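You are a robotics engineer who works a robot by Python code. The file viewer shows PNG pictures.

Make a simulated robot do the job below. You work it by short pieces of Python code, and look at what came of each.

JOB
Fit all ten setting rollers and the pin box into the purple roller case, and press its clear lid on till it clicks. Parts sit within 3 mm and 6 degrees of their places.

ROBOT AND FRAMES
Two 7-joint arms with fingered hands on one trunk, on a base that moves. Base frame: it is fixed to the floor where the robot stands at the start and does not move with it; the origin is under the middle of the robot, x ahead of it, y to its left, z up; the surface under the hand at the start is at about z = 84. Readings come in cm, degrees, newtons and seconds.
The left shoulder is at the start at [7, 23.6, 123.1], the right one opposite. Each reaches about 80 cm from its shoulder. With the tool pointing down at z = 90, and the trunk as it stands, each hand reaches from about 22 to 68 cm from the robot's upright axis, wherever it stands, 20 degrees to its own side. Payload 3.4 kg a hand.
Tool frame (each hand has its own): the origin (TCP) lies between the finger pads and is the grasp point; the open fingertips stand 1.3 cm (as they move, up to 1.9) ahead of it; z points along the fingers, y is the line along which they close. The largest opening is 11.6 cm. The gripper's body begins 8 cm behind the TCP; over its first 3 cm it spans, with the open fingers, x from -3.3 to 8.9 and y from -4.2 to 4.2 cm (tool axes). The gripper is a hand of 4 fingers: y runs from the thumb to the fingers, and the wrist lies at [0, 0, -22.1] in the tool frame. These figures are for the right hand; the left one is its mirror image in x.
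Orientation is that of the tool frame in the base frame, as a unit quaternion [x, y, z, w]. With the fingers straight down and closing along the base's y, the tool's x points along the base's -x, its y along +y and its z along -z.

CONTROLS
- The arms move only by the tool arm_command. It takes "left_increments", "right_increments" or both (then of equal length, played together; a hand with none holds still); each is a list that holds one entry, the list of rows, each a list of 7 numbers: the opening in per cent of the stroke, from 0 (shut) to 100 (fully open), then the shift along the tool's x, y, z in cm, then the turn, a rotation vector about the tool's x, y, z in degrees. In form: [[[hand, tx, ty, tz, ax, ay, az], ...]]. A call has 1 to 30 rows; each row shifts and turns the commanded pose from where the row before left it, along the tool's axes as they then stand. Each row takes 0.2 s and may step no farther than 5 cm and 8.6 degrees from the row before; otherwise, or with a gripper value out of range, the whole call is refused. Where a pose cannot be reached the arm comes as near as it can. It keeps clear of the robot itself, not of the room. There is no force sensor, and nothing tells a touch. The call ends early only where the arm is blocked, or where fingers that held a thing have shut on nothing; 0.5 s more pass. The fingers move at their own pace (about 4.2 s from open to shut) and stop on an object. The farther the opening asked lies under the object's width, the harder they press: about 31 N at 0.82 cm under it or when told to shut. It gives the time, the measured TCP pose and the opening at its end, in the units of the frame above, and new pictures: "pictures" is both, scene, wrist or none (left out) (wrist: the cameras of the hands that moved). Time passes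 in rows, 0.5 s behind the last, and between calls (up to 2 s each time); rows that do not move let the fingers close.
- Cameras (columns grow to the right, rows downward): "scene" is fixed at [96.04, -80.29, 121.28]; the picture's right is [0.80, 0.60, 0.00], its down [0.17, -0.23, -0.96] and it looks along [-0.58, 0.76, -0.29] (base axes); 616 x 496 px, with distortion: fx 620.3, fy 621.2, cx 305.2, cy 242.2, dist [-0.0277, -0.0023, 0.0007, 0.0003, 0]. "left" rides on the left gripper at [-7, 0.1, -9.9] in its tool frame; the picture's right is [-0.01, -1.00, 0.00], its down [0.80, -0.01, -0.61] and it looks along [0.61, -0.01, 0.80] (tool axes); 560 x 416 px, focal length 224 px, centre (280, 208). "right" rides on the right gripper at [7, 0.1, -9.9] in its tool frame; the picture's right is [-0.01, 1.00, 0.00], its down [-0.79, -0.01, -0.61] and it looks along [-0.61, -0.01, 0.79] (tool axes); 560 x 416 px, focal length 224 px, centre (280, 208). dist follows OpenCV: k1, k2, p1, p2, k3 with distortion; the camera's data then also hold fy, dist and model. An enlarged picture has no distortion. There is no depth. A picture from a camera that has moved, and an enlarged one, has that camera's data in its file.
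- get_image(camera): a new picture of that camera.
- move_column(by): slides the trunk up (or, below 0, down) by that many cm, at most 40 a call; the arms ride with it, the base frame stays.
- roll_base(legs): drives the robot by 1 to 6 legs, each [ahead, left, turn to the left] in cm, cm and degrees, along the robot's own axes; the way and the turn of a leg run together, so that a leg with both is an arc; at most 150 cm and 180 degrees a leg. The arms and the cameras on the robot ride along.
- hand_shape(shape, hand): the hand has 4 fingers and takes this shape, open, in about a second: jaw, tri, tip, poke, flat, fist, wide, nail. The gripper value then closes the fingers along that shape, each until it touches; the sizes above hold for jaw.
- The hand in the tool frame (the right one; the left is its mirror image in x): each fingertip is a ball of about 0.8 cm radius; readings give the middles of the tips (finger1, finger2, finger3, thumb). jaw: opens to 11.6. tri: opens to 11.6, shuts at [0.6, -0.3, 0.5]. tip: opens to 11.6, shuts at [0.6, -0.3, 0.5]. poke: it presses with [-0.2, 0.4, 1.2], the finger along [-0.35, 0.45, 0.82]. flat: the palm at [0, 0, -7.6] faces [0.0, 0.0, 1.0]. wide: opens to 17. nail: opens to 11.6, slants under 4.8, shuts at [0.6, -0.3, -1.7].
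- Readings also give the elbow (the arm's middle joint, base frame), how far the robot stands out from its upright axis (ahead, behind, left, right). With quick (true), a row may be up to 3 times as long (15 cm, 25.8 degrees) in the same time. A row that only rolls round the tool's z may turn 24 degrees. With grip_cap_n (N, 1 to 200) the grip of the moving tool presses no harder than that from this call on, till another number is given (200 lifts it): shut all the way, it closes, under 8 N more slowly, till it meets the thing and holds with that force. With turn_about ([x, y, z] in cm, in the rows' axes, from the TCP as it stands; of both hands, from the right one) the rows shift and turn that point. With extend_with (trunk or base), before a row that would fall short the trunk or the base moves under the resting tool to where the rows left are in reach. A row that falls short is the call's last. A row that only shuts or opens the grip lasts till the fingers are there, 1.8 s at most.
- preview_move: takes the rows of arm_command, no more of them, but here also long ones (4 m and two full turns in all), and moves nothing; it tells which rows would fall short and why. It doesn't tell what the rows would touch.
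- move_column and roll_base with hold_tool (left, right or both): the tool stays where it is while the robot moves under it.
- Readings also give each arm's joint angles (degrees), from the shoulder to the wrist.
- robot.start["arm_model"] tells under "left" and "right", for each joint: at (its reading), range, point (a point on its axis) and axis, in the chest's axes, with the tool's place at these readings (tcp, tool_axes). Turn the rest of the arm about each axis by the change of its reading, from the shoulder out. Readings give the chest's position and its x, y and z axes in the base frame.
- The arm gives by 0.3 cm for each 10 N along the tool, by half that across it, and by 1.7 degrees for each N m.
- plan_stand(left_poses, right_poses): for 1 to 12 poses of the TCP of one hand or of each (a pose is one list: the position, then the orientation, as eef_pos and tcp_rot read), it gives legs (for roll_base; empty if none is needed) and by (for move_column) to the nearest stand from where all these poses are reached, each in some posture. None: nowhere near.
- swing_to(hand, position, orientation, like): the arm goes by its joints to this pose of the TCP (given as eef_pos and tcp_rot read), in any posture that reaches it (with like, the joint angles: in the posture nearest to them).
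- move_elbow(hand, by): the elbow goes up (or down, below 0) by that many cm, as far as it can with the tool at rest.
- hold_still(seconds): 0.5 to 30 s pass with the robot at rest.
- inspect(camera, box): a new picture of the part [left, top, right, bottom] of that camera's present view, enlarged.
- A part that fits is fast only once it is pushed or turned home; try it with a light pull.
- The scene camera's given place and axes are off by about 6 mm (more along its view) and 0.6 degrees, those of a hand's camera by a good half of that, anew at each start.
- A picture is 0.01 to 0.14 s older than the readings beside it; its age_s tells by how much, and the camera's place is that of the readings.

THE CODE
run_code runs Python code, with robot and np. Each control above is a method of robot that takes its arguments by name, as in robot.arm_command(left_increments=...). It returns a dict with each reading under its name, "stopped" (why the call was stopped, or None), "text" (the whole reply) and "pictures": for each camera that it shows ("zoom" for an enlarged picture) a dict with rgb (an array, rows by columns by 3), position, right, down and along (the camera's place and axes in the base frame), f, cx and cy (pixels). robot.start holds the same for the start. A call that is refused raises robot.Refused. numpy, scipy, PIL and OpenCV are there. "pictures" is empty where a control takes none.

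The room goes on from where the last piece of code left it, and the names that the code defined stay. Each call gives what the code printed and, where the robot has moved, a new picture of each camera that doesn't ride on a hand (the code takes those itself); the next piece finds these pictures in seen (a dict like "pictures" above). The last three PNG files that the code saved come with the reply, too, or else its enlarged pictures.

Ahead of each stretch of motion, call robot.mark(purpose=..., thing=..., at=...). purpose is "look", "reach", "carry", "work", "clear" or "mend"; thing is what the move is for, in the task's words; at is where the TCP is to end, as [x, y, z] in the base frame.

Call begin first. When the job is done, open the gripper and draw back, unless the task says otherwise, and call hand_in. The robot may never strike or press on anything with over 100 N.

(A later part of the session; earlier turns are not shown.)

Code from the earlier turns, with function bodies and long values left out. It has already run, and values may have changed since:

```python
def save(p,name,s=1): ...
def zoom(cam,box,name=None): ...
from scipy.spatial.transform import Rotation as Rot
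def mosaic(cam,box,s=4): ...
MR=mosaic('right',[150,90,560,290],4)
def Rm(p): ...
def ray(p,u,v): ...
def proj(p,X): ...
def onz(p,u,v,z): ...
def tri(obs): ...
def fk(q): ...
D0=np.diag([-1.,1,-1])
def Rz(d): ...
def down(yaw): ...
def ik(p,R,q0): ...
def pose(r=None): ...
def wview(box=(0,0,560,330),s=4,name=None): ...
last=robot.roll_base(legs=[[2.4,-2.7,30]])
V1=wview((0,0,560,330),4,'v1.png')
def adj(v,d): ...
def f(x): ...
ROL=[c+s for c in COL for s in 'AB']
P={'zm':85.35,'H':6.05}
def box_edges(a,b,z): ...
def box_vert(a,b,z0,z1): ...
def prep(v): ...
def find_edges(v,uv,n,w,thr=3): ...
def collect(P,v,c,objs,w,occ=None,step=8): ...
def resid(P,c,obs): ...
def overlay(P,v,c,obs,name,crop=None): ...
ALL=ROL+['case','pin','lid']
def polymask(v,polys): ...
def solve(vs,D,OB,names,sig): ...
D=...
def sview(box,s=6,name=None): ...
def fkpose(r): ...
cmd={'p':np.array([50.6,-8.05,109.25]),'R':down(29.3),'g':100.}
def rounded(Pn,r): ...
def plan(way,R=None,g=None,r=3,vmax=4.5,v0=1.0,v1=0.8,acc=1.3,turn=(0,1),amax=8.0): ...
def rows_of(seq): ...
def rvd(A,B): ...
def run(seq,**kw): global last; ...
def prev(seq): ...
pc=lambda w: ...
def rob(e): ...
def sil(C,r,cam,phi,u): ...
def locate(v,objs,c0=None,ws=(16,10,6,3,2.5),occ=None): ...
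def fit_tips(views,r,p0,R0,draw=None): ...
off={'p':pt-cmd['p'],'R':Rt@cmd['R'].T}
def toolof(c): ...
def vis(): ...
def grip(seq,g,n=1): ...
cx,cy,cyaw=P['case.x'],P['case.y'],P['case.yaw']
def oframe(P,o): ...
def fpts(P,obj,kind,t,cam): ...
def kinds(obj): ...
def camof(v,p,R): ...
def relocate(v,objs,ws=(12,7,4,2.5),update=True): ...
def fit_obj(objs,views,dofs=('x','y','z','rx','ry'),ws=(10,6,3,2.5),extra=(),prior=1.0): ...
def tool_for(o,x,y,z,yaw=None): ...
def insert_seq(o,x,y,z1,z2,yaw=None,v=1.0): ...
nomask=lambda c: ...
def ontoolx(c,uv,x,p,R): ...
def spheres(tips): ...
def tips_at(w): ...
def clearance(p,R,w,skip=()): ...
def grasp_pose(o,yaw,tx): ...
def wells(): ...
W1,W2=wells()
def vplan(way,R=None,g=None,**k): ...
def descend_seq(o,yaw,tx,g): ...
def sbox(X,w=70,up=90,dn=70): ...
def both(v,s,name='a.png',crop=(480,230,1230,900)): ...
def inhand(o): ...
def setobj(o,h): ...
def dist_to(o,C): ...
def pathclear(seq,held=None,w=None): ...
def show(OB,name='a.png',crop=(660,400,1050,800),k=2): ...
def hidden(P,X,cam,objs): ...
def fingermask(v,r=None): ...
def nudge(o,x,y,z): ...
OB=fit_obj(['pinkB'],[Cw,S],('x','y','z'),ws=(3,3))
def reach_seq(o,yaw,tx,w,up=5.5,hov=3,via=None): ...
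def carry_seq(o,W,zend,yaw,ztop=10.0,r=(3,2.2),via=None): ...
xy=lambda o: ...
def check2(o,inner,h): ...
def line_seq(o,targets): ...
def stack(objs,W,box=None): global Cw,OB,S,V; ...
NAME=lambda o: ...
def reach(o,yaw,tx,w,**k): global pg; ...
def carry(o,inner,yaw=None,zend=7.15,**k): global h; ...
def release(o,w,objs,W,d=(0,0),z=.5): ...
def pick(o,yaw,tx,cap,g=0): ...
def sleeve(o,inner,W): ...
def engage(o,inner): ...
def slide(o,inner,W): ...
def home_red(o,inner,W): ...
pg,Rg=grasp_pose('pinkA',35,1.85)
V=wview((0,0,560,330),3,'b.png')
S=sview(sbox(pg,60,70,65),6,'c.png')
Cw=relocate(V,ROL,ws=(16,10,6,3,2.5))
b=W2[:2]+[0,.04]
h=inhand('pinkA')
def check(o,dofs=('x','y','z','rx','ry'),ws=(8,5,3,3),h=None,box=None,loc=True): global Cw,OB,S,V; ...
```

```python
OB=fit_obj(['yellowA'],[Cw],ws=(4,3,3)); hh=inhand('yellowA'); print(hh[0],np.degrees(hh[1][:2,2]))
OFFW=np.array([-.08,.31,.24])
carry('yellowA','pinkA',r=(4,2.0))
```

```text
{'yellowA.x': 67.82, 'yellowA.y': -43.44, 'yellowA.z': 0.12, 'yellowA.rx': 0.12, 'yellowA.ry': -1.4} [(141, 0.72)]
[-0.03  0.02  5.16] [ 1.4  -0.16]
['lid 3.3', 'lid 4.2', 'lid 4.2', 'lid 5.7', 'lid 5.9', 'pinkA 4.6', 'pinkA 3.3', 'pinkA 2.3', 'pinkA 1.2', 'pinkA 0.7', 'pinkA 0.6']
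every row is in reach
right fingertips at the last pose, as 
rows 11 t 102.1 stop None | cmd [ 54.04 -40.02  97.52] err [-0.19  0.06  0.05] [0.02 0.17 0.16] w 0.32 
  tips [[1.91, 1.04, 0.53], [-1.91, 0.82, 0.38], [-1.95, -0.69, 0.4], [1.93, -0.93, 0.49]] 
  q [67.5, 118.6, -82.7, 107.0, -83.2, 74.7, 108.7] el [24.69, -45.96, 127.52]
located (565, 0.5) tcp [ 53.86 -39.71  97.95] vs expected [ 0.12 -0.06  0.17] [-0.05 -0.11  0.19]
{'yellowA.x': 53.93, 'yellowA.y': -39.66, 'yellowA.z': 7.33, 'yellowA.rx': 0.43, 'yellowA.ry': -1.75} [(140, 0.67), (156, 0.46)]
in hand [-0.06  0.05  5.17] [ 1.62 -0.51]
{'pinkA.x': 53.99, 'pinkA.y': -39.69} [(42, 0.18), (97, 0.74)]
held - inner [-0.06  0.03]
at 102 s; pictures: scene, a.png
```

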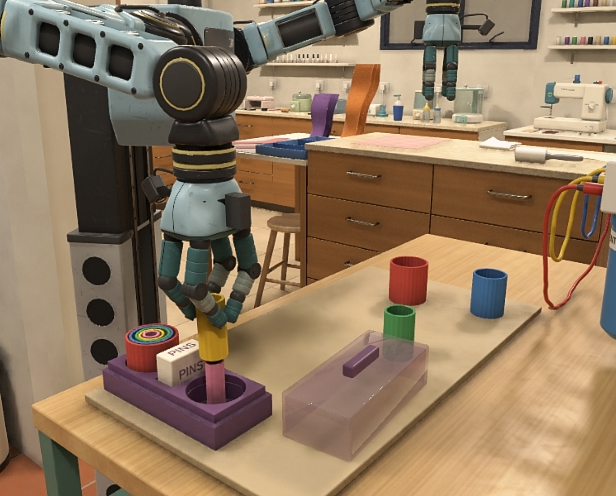

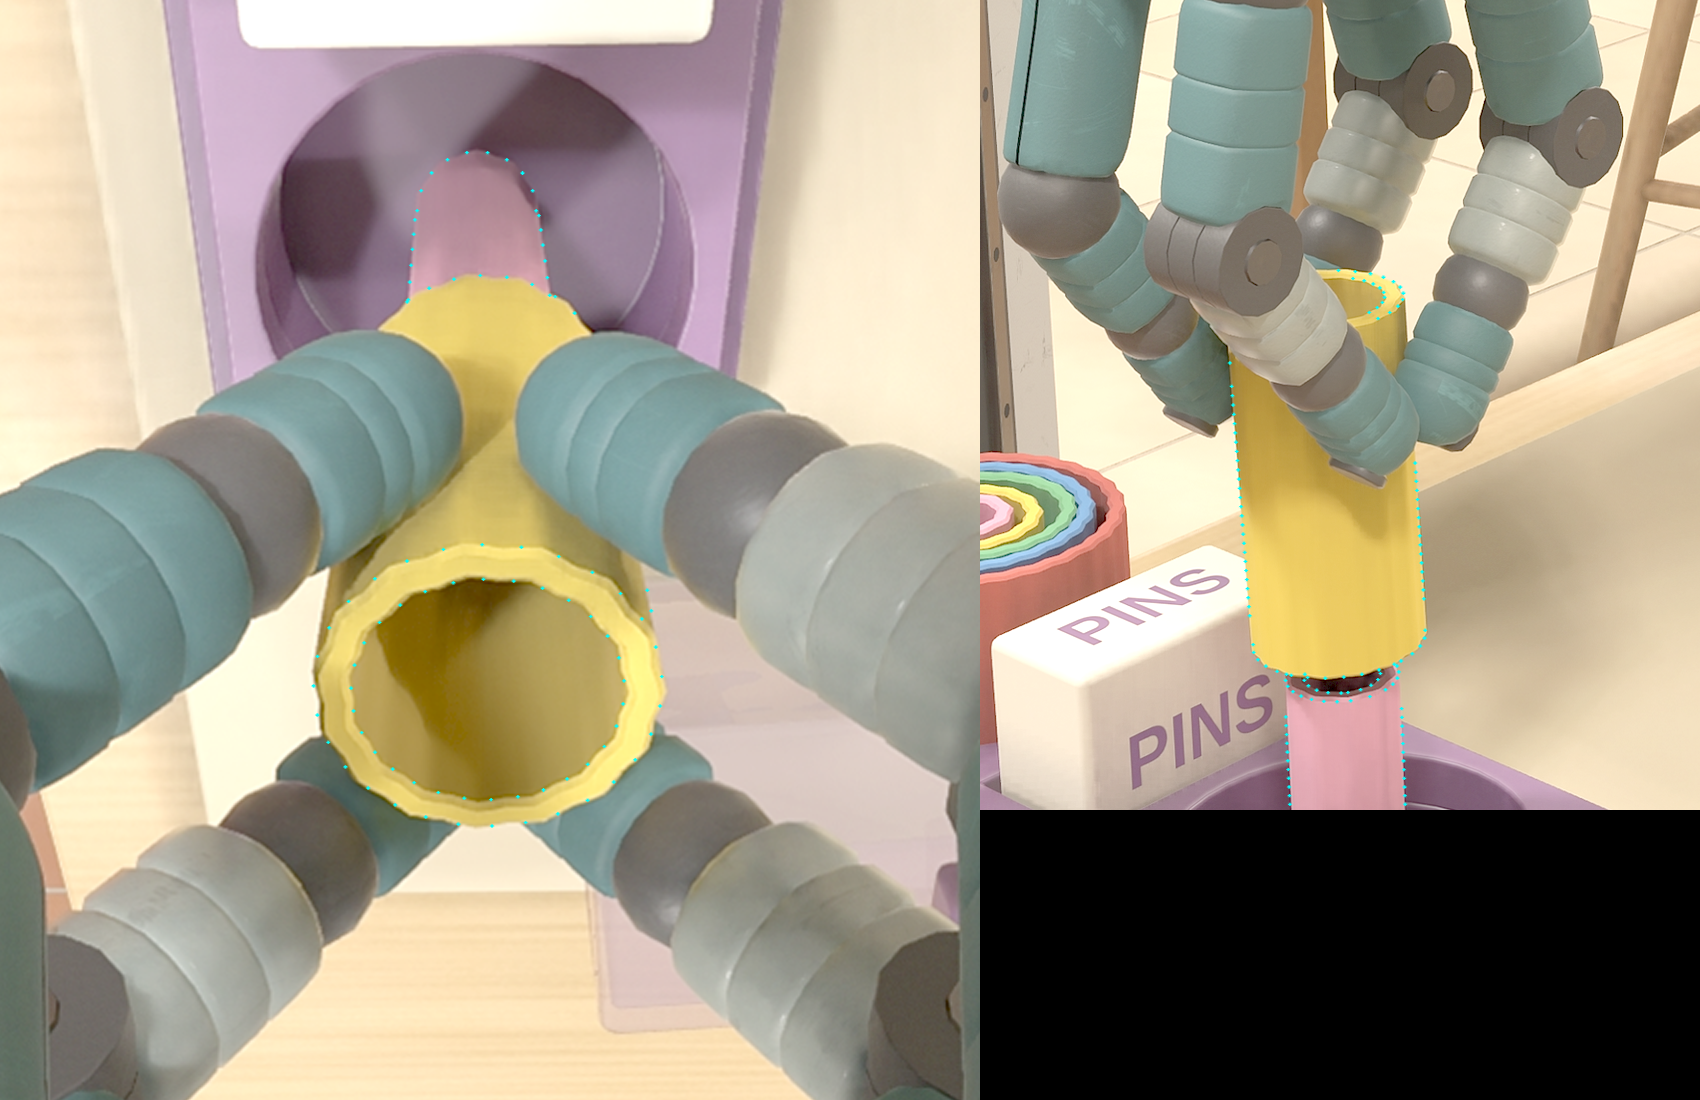

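```python
def line_seq(o,targets,straight=None):
    po,_=oframe(P,o); rv=-np.radians([P.get(o+'.rx',0),P.get(o+'.ry',0),0]); p,R=vis(); out=[]
    for i,(x,y,z) in enumerate(targets):
        dR=Rot.from_rotvec(rv*(straight[i] if straight else 0)).as_matrix()
        out.append((np.array([x,y,P['zm']+z])+dR@(p-po)-off['p'],dR@cmd['R'],cmd['g']))
    return out
def engage(o,inner):
    assert np.linalg.norm(xy(o)-xy(inner))<.35 and Cw['fit'][1]<.8 and np.hypot(P[o+'.rx'],P[o+'.ry'])<2.2 and P[o+'.z']>6.85
    h=inhand(o); a=xy(inner)+.6*(off['p']-OFFW)[:2]; z=P[o+'.z']
    run(line_seq(o,[(*a,max(z-.2,6.9)),(*a,6.65),(*a,6.2)])); check2(o,inner,h); h2=inhand(o)
    assert abs(h2[0][2]-h[0][2])<.1 and P[o+'.z']<6.4 and np.linalg.norm(xy(o)-xy(inner))<.22,'caught'
def slide(o,inner,W):
    h2=inhand(o); a=xy(inner); u=W[:2]-a; d=np.linalg.norm(u); u/=d; b=W[:2]+[.02,0]
    prof=[(.3,5.5),(.8,4.6),(1,4.05),(1,3.85)] if o.startswith('red') else [(0,5.4),(.1,4.2),(.25,3.0),(.45,1.9),(.75,1.15),(1,.78),(1,.68)]
    st=[min(1,(i+1)/3) for i in range(len(prof))] if np.hypot(P[o+'.rx'],P[o+'.ry'])>.8 else None
    run(line_seq(o,[(*(a+k*(b-a)),z) for k,z in prof],st))
    if d>.19: P[inner+'.x'],P[inner+'.y']=W[:2]-.19*u
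    check2(o,inner,h2); print('off well',xy(o)-W[:2],xy(inner)-W[:2])
OFFW=np.array([-.14,.32,.28])
engage('yellowA','pinkA'); slide('yellowA','pinkA',W2)
```

```text
rows 3 t 103.0 stop None | cmd [ 54.08 -40.05  96.4 ] err [-0.24  0.13 -0.03] [0.02 0.17 0.16] w 0.32 
  tips [[1.91, 1.04, 0.53], [-1.91, 0.82, 0.38], [-1.95, -0.69, 0.4], [1.93, -0.93, 0.49]] 
  q [66.8, 117.9, -84.3, 106.5, -83.6, 72.5, 108.7] el [24.98, -45.9, 127.38]
located (525, 0.45) tcp [ 53.88 -39.71  96.67] vs expected [-0.02  0.03 -0.15] [0.14 0.1  0.  ]
{'yellowA.x': 53.93, 'yellowA.y': -39.63, 'yellowA.z': 6.08, 'yellowA.rx': 0.73, 'yellowA.ry': -1.65} [(143, 0.71), (156, 0.55)]
in hand [-0.04  0.08  5.14] [ 1.62 -0.68]
{'pinkA.x': 53.98, 'pinkA.y': -39.69} [(38, 0.25), (63, 0.93)]
held - inner [-0.06  0.06]
rows 7 t 104.8 stop None | cmd [ 54.37 -40.11  91.  ] err [-0.14  0.08 -0.02] [-0.14  0.03  0.27] w 0.32 
  tips [[1.91, 1.04, 0.53], [-1.91, 0.82, 0.38], [-1.95, -0.69, 0.4], [1.93, -0.93, 0.49]] 
  q [63.2, 112.0, -90.1, 102.3, -85.4, 65.0, 109.7] el [27.61, -45.67, 126.48]
located (380, 0.51) tcp [ 54.17 -39.71  91.24] vs expected [-0.01  0.05 -0.03] [-0.13 -0.18  0.06]
{'yellowA.x': 54.1, 'yellowA.y': -39.74, 'yellowA.z': 0.63, 'yellowA.rx': -0.43, 'yellowA.ry': -0.24} [(142, 0.67), (109, 0.44)]
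in hand [-0.06  0.05  5.16] [ 1.67 -0.39]
{'pinkA.x': 53.98, 'pinkA.y': -39.69} [(102, 0.68), (19, 0.52)]
held - inner [ 0.12 -0.05]
off well [0.05 0.01] [-0.08  0.06]
at 105 s; pictures: scene, a.png
```

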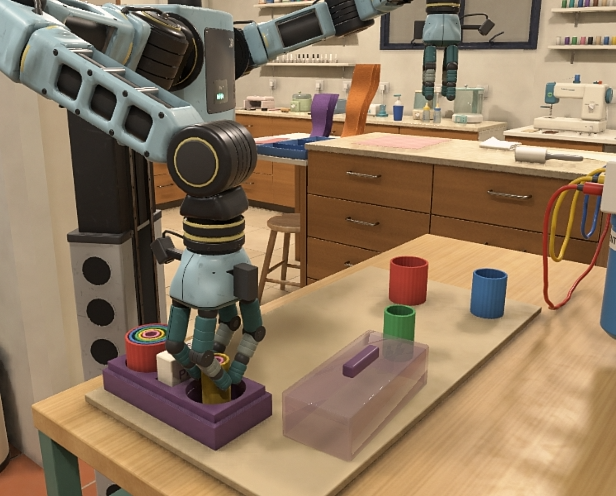

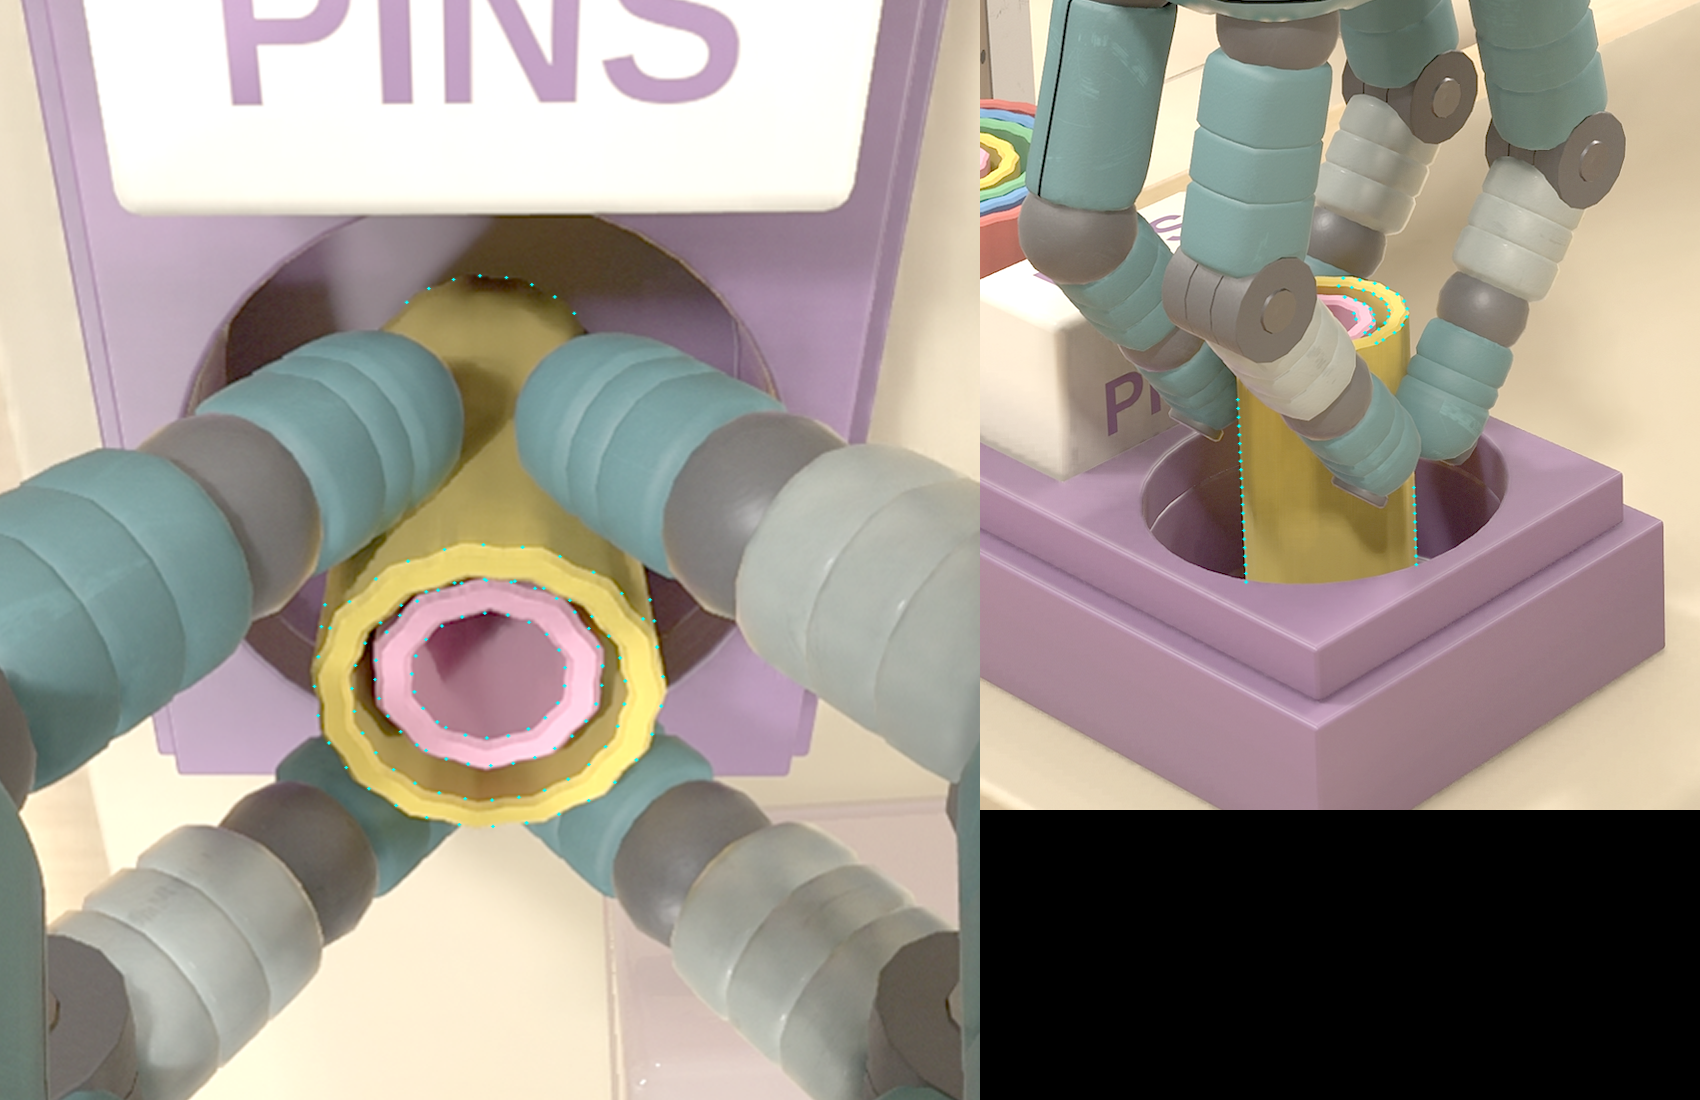

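```python
release('yellowA',4.1,['pinkA','yellowA'],W2,(-.02,0),z=.48)
assert np.linalg.norm(xy('yellowA')-W2[:2])<.3
def reach(o,yaw,tx,w,offe=None,**k):
    global pg
    seq,pg=reach_seq(o,yaw,tx,w,**k); pcs=pathclear(seq); print(pcs,clearance(*grasp_pose(o,yaw,tx),w))
    ex=off['p']-offe; n=len(seq); seq=[(p+ex*np.clip((i-2)/(n-5),0,1),R,g) for i,(p,R,g) in enumerate(seq)]
    t=prev(seq+[(pg-offe,seq[-1][1],seq[-1][2])]); print(t[:200])
    assert t.startswith('every') and min(float(s.split()[1]) for s in pcs)>.35
    robot.mark(purpose='reach',thing=NAME(o),at=list(map(float,pg))); run(seq); off['p']=np.array(offe,float); check(o,('x','y'),ws=(5,3))
reach('greenB',0,0,4.1,offe=[-.16,.12,.24])
```

```text
rows 2 t 106.4 stop None | cmd [ 54.35 -40.11  90.85] err [-0.26  0.14 -0.04] [-0.14  0.03  0.27] w 4.05 
  tips [[1.9, 2.95, 0.57], [-1.96, 2.8, 0.35], [-1.91, -2.94, 0.52], [1.82, -2.84, 0.43]] 
  q [63.1, 111.9, -90.2, 102.3, -85.4, 64.7, 109.9] el [27.68, -45.61, 126.54]
located (306, 0.32) tcp [ 54.16 -39.67  91.06] vs expected [ 0.    0.04 -0.03] [-0.   -0.07  0.  ]
{'pinkA.x': 53.97, 'pinkA.y': -39.69, 'yellowA.x': 54.04, 'yellowA.y': -39.63} [(317, 0.76), (221, 0.59)]
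{'pinkA': [-0.08, 0.06], 'yellowA': [-0.01, 0.12]}
['yellowA 1.0', 'yellowA 1.2', 'yellowA 3.0', 'yellowA 3.2', 'lid 5.3', 'lid 5.0', 'greenB 4.0', 'greenB 3.6', 'greenB 2.9', 'greenB 1.8', 'greenB 1.3'] [('greenB', 0.61), ('lid', 0.65), ('redA', 11.43), ('blueA', 12.82)]
every row is in reach
right fingertips at the last pose, as now bent (base frame): [[60.1, -12.2, 90.0], [63.9, -12.3, 90.1], [63.8, -18.0, 90.0], [60.1, -17.9, 90.0]]
rows 11 t 109.0 stop None | cmd [ 62.18 -15.22  93.49] err [-0.23  0.14 -0.07] [-0.14  0.25  0.04] w 3.98 
  tips [[1.9, 2.95, 0.57], [-1.96, 2.8, 0.35], [-1.88, -2.79, 0.48], [1.82, -2.84, 0.43]] 
  q [68.0, 75.6, -77.3, 99.0, -96.5, 82.2, 142.8] el [41.08, -37.26, 120.12]
located (327, 0.4) tcp [ 61.91 -15.    93.6 ] vs expected [-0.12  0.1  -0.13] [-0.01  0.19 -0.32]
{'greenB.x': 62.03, 'greenB.y': -15.1} [(192, 0.47), (155, 0.26)]
in hand [-0.15 -0.1   8.15] [ 0.19 -0.01]
at 109 s; pictures: scene, a.png
```

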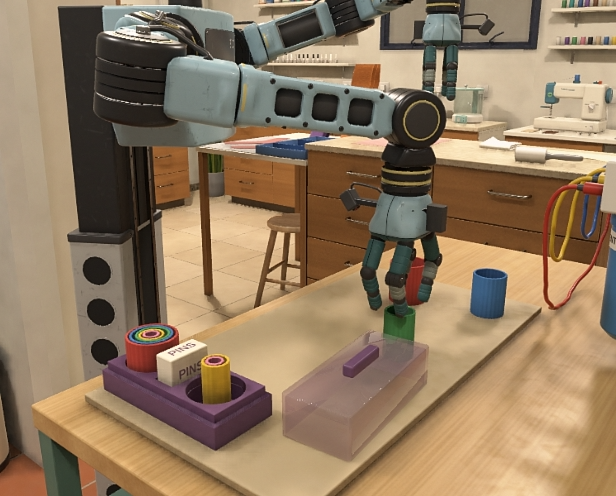

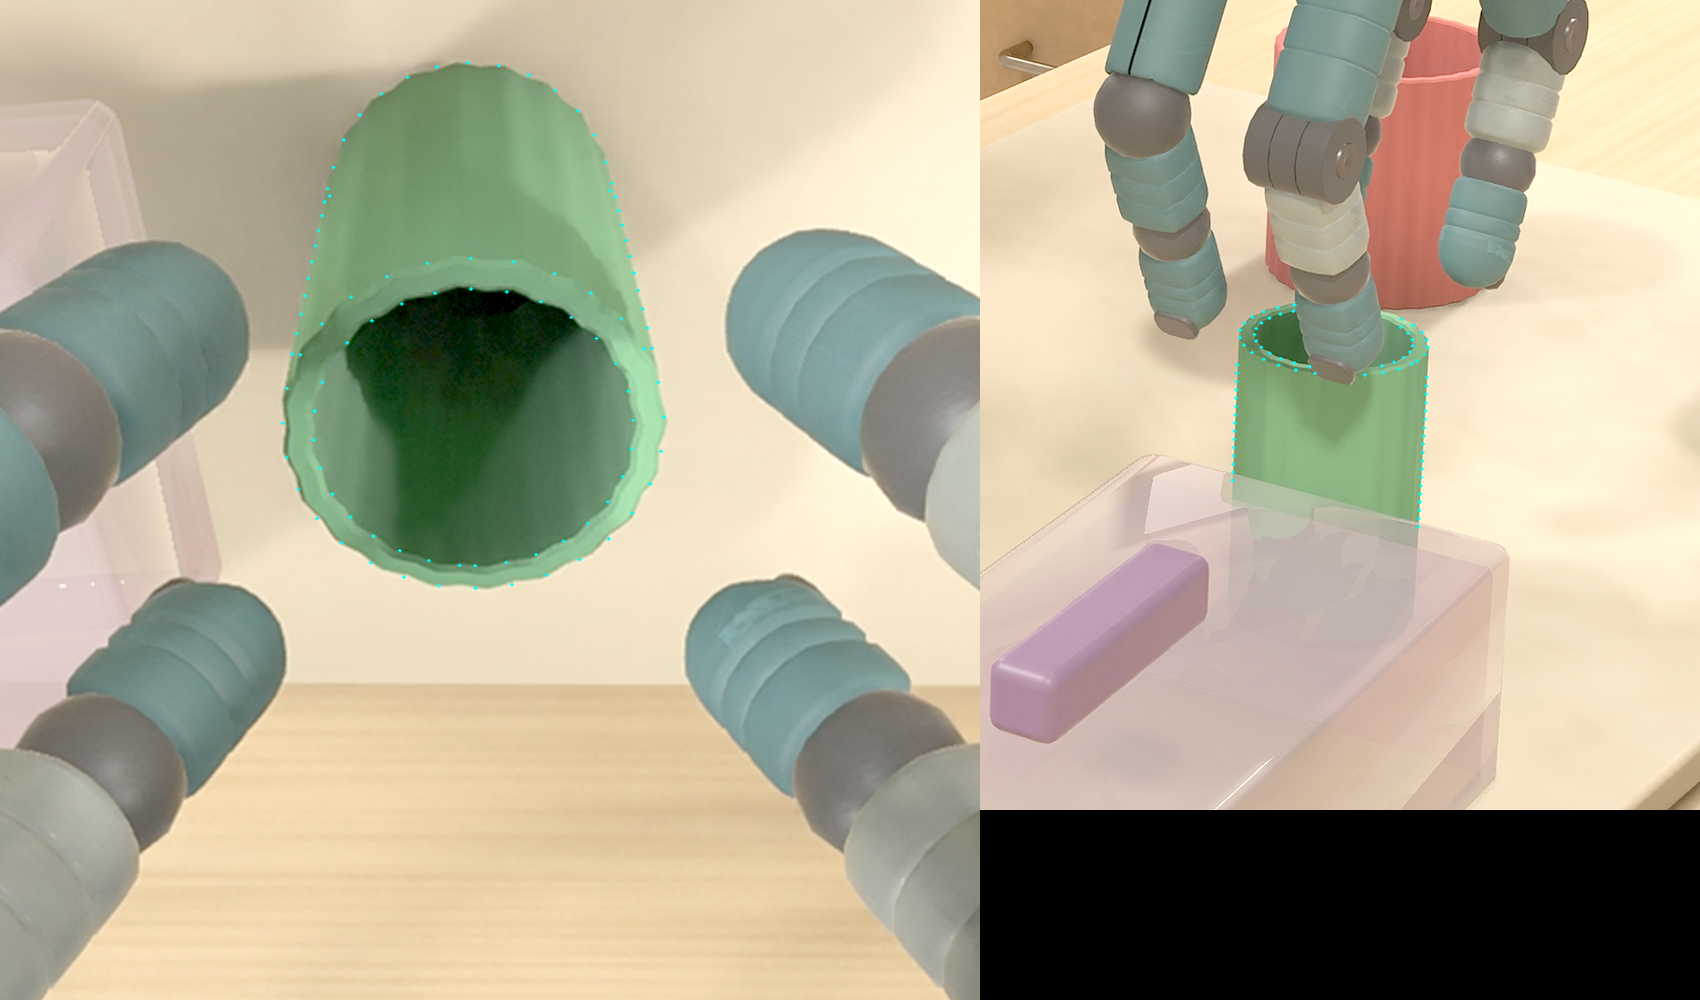

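```python
CG=Cw; SL=sview((265,310,445,475),6)
P.update({'lid.x':64.96,'lid.y':-28.69,'lid.h':4.8,'lid.ha':3.0,'lid.hb':.6,'lid.h0':4.85,'lid.hh':6.0})
viewsL=[SL,CG,nomask(adj(MR,D[1])),adj(V1,D[3])]
ALL_=ALL; ALL=['lid']
OBL=fit_obj(['lid'],viewsL,('x','y','yaw'),ws=(10,7,5,3,3),extra=['lid.a','lid.b','lid.h','lid.ha','lid.hb','lid.h0','lid.hh']); ALL=ALL_
overlay(P,SL,SL,OBL[0][1],'a.png'); overlay(P,OBL[3][0],OBL[3][0],OBL[3][1],'b.png',(0,200,800,720))
print(clearance(*grasp_pose('greenB',0,0),4.1))
```

```text
{'lid.x': 64.94, 'lid.y': -28.7, 'lid.yaw': 93.49, 'lid.a': 9.12, 'lid.b': 3.98, 'lid.h': 4.87, 'lid.ha': 2.91, 'lid.hb': 0.6, 'lid.h0': 5.03, 'lid.hh': 6.23} [(605, 0.45), (317, 0.77), (337, 0.37), (399, 0.54)]
[('greenB', 0.61), ('lid', 0.66), ('redA', 11.43), ('blueA', 12.82)]
at 109 s; pictures: a.png, b.png
```

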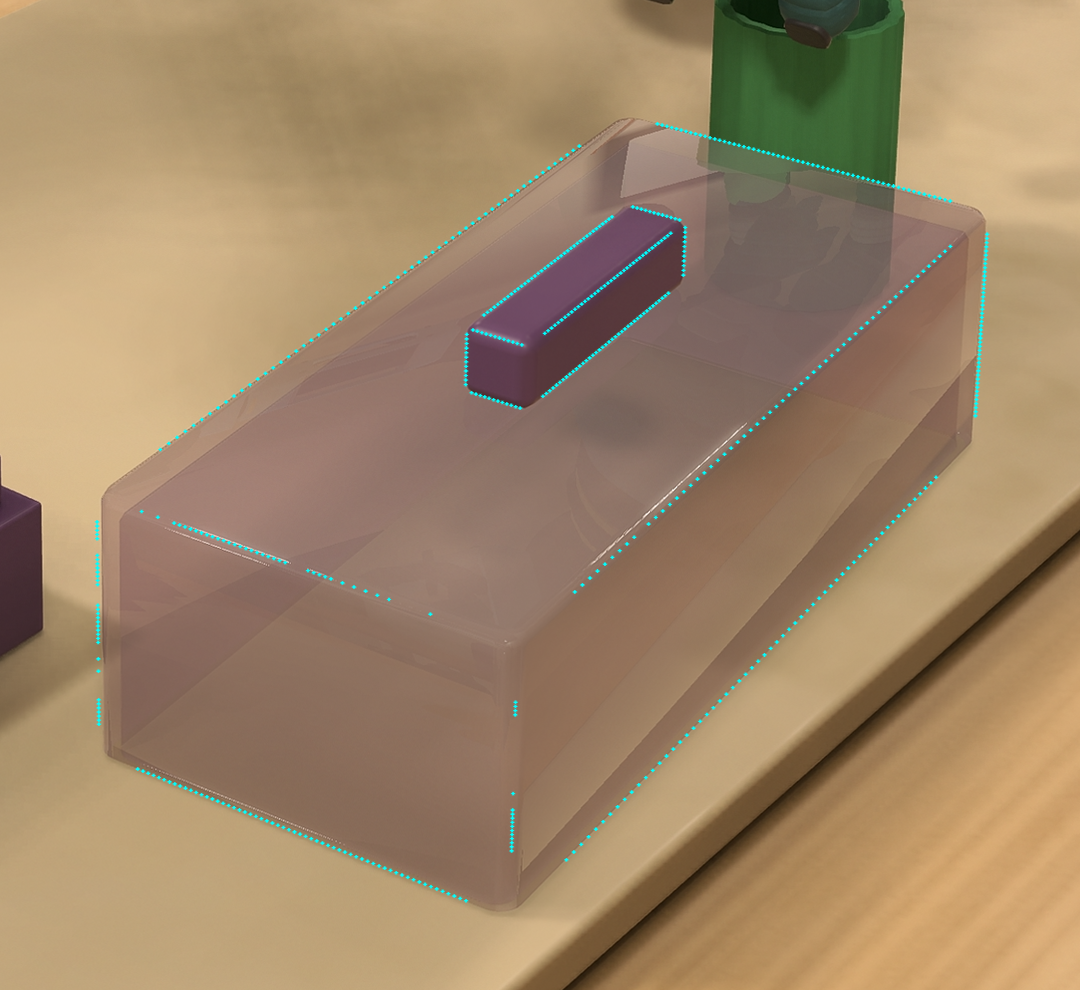

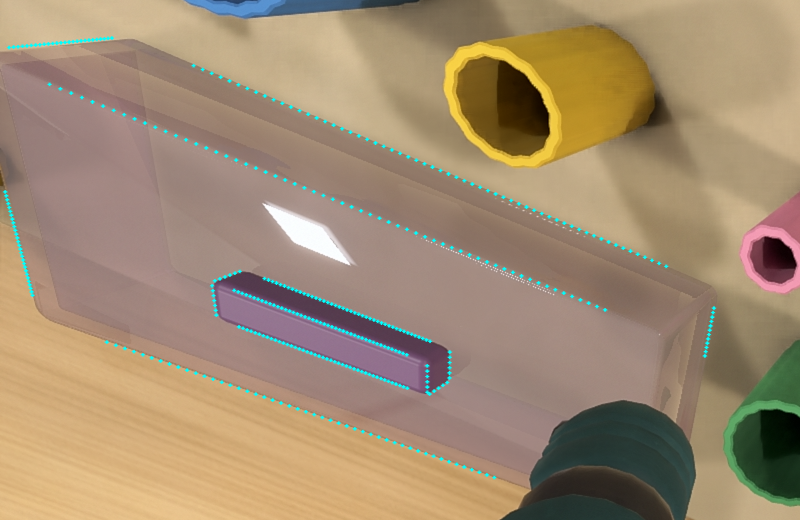

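```python
off['p']=off['p']+.5*(np.array([-.16,.17,.22])-off['p'])
run(descend_seq('greenB',0,0,0),grip_cap_n=4); check('greenB')
assert 1.4<last['right_width']<2.2 and np.hypot(P['greenB.rx'],P['greenB.ry'])<2.5
OFFW=np.array([-.17,.35,.28])
carry('greenB','yellowA',r=(3,2.0))
```

```text
rows 5 t 111.4 stop None | cmd [ 62.25 -15.3   90.57] err [-0.32  0.16 -0.1 ] [ 0.32 -0.02  0.18] w 1.91 
  tips [[1.93, 1.83, 0.4], [-1.9, 2.02, 0.33], [-1.96, -1.8, 0.39], [1.87, -1.57, 0.45]] 
  q [65.0, 74.7, -78.6, 97.5, -98.1, 77.6, 142.1] el [41.44, -36.94, 119.44]
located (69, 0.11) tcp [ 61.99 -14.91  91.11] vs expected [-0.04  0.19  0.38] [-0.89  0.71  0.01]
{'greenB.x': 62.14, 'greenB.y': -14.9, 'greenB.z': -0.07, 'greenB.rx': 1.91, 'greenB.ry': -0.06} [(102, 1.27), (99, 1.18)]
in hand [-0.22  0.1   5.73] [ 0.77 -2.8 ]
['lid 2.2', 'lid 2.9', 'lid 2.9', 'lid 4.6', 'lid 5.1', 'lid 5.1', 'lid 5.1', 'lid 5.5', 'yellowA 4.2', 'pinkA 3.2', 'yellowA 2.4', 'yellowA 1.4', 'yellowA 0.9', 'yellowA 0.8']
every row is in reach
right fingertips at the last pose, as 
rows 14 t 114.5 stop None | cmd [ 53.99 -40.07  98.05] err [-0.06  0.12  0.04] [-0.13  0.22  0.33] w 1.92 
  tips [[1.93, 1.83, 0.4], [-1.9, 2.02, 0.33], [-1.96, -1.8, 0.39], [1.87, -1.57, 0.45]] 
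  q [70.6, 119.3, -84.0, 107.2, -83.4, 75.6, 107.9] el [24.08, -46.22, 127.23]
located (410, 0.55) tcp [ 53.86 -39.8   98.31] vs expected [ 0.12 -0.12 -0.28] [ 1.42 -0.66  0.24]
{'greenB.x': 54.14, 'greenB.y': -39.57, 'greenB.z': 7.2, 'greenB.rx': 4.21, 'greenB.ry': -1.57} [(88, 1.16), (100, 1.29)]
in hand [-0.22  0.1   5.67] [ 0.86 -2.81]
{'yellowA.x': 54.05, 'yellowA.y': -39.64} [(48, 0.68), (82, 0.43)]
held - inner [0.09 0.07]
at 115 s; pictures: scene, a.png
```

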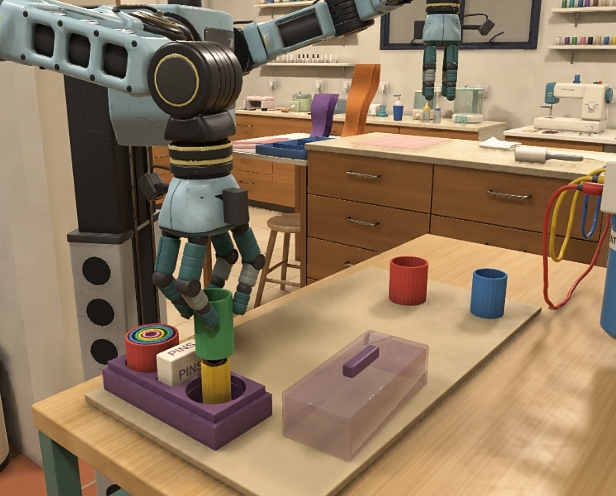

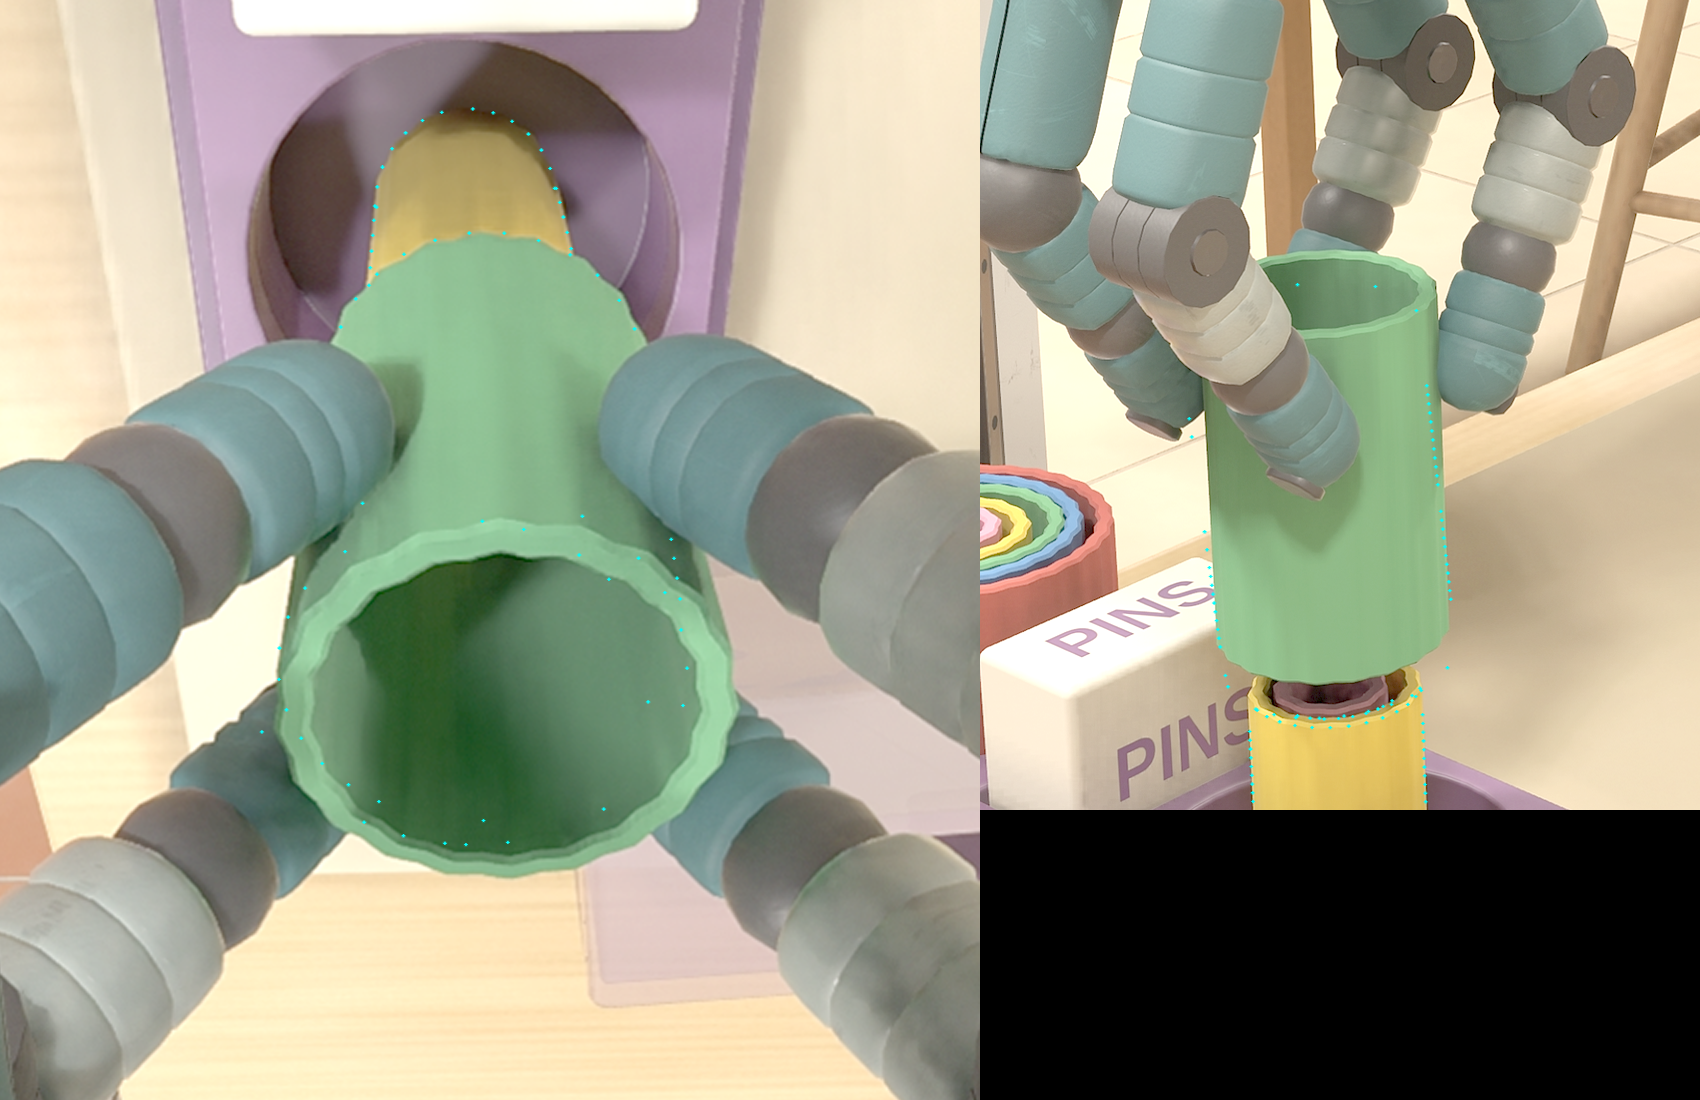

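```python
HN=(np.array([0,.05,5.25]),D0.copy())
check2('greenB','yellowA',HN); print(rvd(vis()[1],down(cyaw)))
```

```text
located (406, 0.54) tcp [ 53.86 -39.77  98.32] vs expected [-0.    0.03  0.  ] [-0.17 -0.02  0.03]
{'greenB.x': 53.98, 'greenB.y': -39.52, 'greenB.z': 7.69, 'greenB.rx': 1.01, 'greenB.ry': -0.05} [(153, 0.82), (188, 0.76)]
in hand [-0.06  0.14  5.17] [-0.62  0.25]
{'yellowA.x': 54.06, 'yellowA.y': -39.64} [(49, 0.71), (116, 0.51)]
held - inner [-0.08  0.12]
[ 1.24 -0.68  0.27]
at 115 s; pictures: a.png
```

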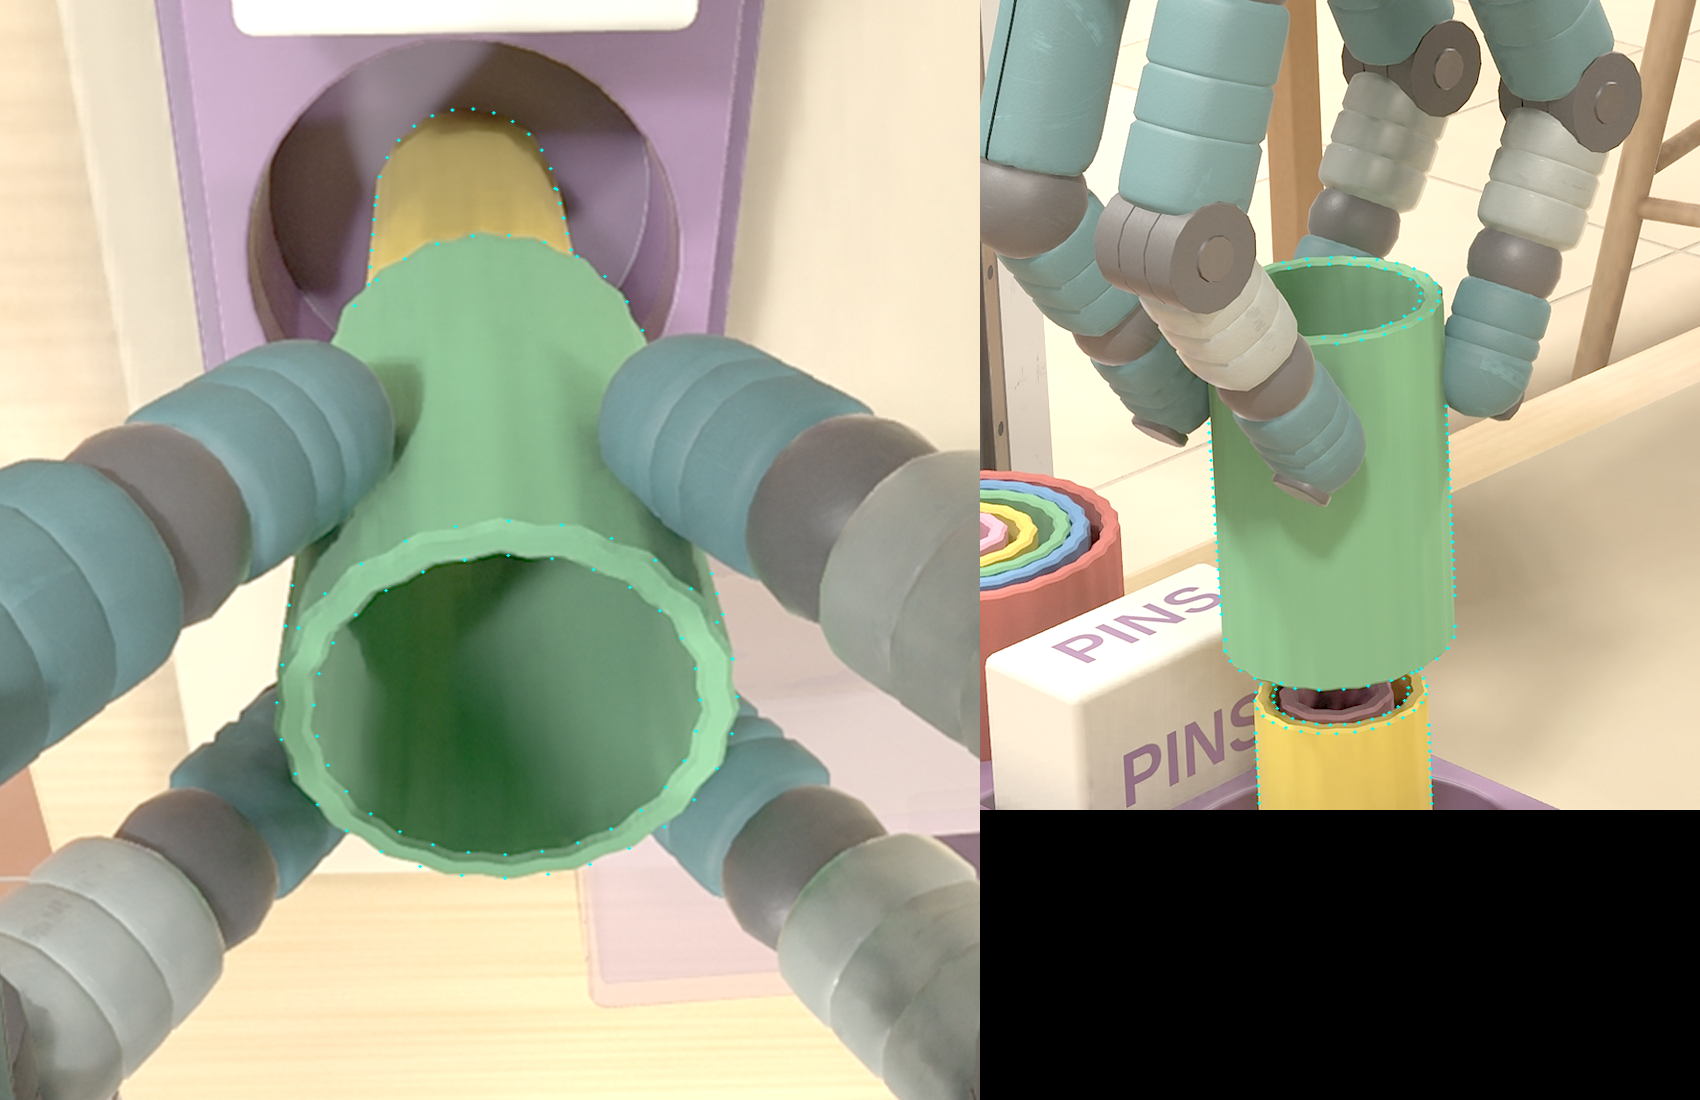

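```python
def engage(o,inner):
    assert np.linalg.norm(xy(o)-xy(inner))<.35 and Cw['fit'][1]<.8 and np.hypot(P[o+'.rx'],P[o+'.ry'])<2.2 and P[o+'.z']>6.85
    h=inhand(o); a=xy(inner)+.6*(off['p']-OFFW)[:2]; z=P[o+'.z']
    run(line_seq(o,[(*a,max((z+6.85)/2,6.9)),(*a,6.68),(*a,6.2)])); check2(o,inner,h); h2=inhand(o)
    assert abs(h2[0][2]-h[0][2])<.1 and P[o+'.z']<6.4 and np.linalg.norm(xy(o)-xy(inner))<.22,'caught'
engage('greenB','yellowA'); slide('greenB','yellowA',W2)
```

```text
rows 3 t 115.5 stop None | cmd [ 54.09 -40.22  96.55] err [-0.18 -0.01 -0.  ] [-0.25  0.33  0.33] w 1.92 
  tips [[1.93, 1.83, 0.4], [-1.9, 2.02, 0.33], [-1.96, -1.8, 0.39], [1.87, -1.57, 0.45]] 
  q [69.7, 118.4, -86.1, 106.3, -83.9, 72.9, 107.7] el [24.31, -46.28, 127.19]
located (376, 0.54) tcp [ 53.9  -39.89  96.76] vs expected [-0.05  0.02 -0.06] [-0.17 -0.05  0.04]
{'greenB.x': 54.01, 'greenB.y': -39.68, 'greenB.z': 6.14, 'greenB.rx': 0.65, 'greenB.ry': 0.08} [(154, 0.83), (188, 0.73)]
in hand [-0.05  0.12  5.17] [-0.79  0.44]
{'yellowA.x': 54.06, 'yellowA.y': -39.64} [(41, 0.69), (59, 0.47)]
held - inner [-0.04 -0.04]
rows 7 t 117.4 stop None | cmd [ 54.15 -40.29  91.1 ] err [-0.19  0.23 -0.03] [-0.25  0.22  0.33] w 1.91 
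  tips [[1.93, 1.82, 0.49], [-1.9, 2.02, 0.33], [-1.96, -1.8, 0.39], [1.92, -1.6, 0.4]] 
  q [69.3, 114.4, -94.7, 103.5, -86.2, 64.0, 108.2] el [26.09, -45.91, 126.13]
located (465, 0.48) tcp [ 54.   -39.86  91.3 ] vs expected [ 0.04  0.1  -0.  ] [-0.21 -0.03  0.02]
{'greenB.x': 54.14, 'greenB.y': -39.72, 'greenB.z': 0.66, 'greenB.rx': -0.18, 'greenB.ry': -0.33} [(148, 0.78), (138, 0.27)]
in hand [-0.07  0.06  5.19] [-0.41  1.06]
{'yellowA.x': 54.05, 'yellowA.y': -39.64} [(123, 0.67), (76, 0.74)]
held - inner [ 0.09 -0.09]
off well [0.09 0.03] [-0.01  0.11]
at 117 s; pictures: scene, a.png
```

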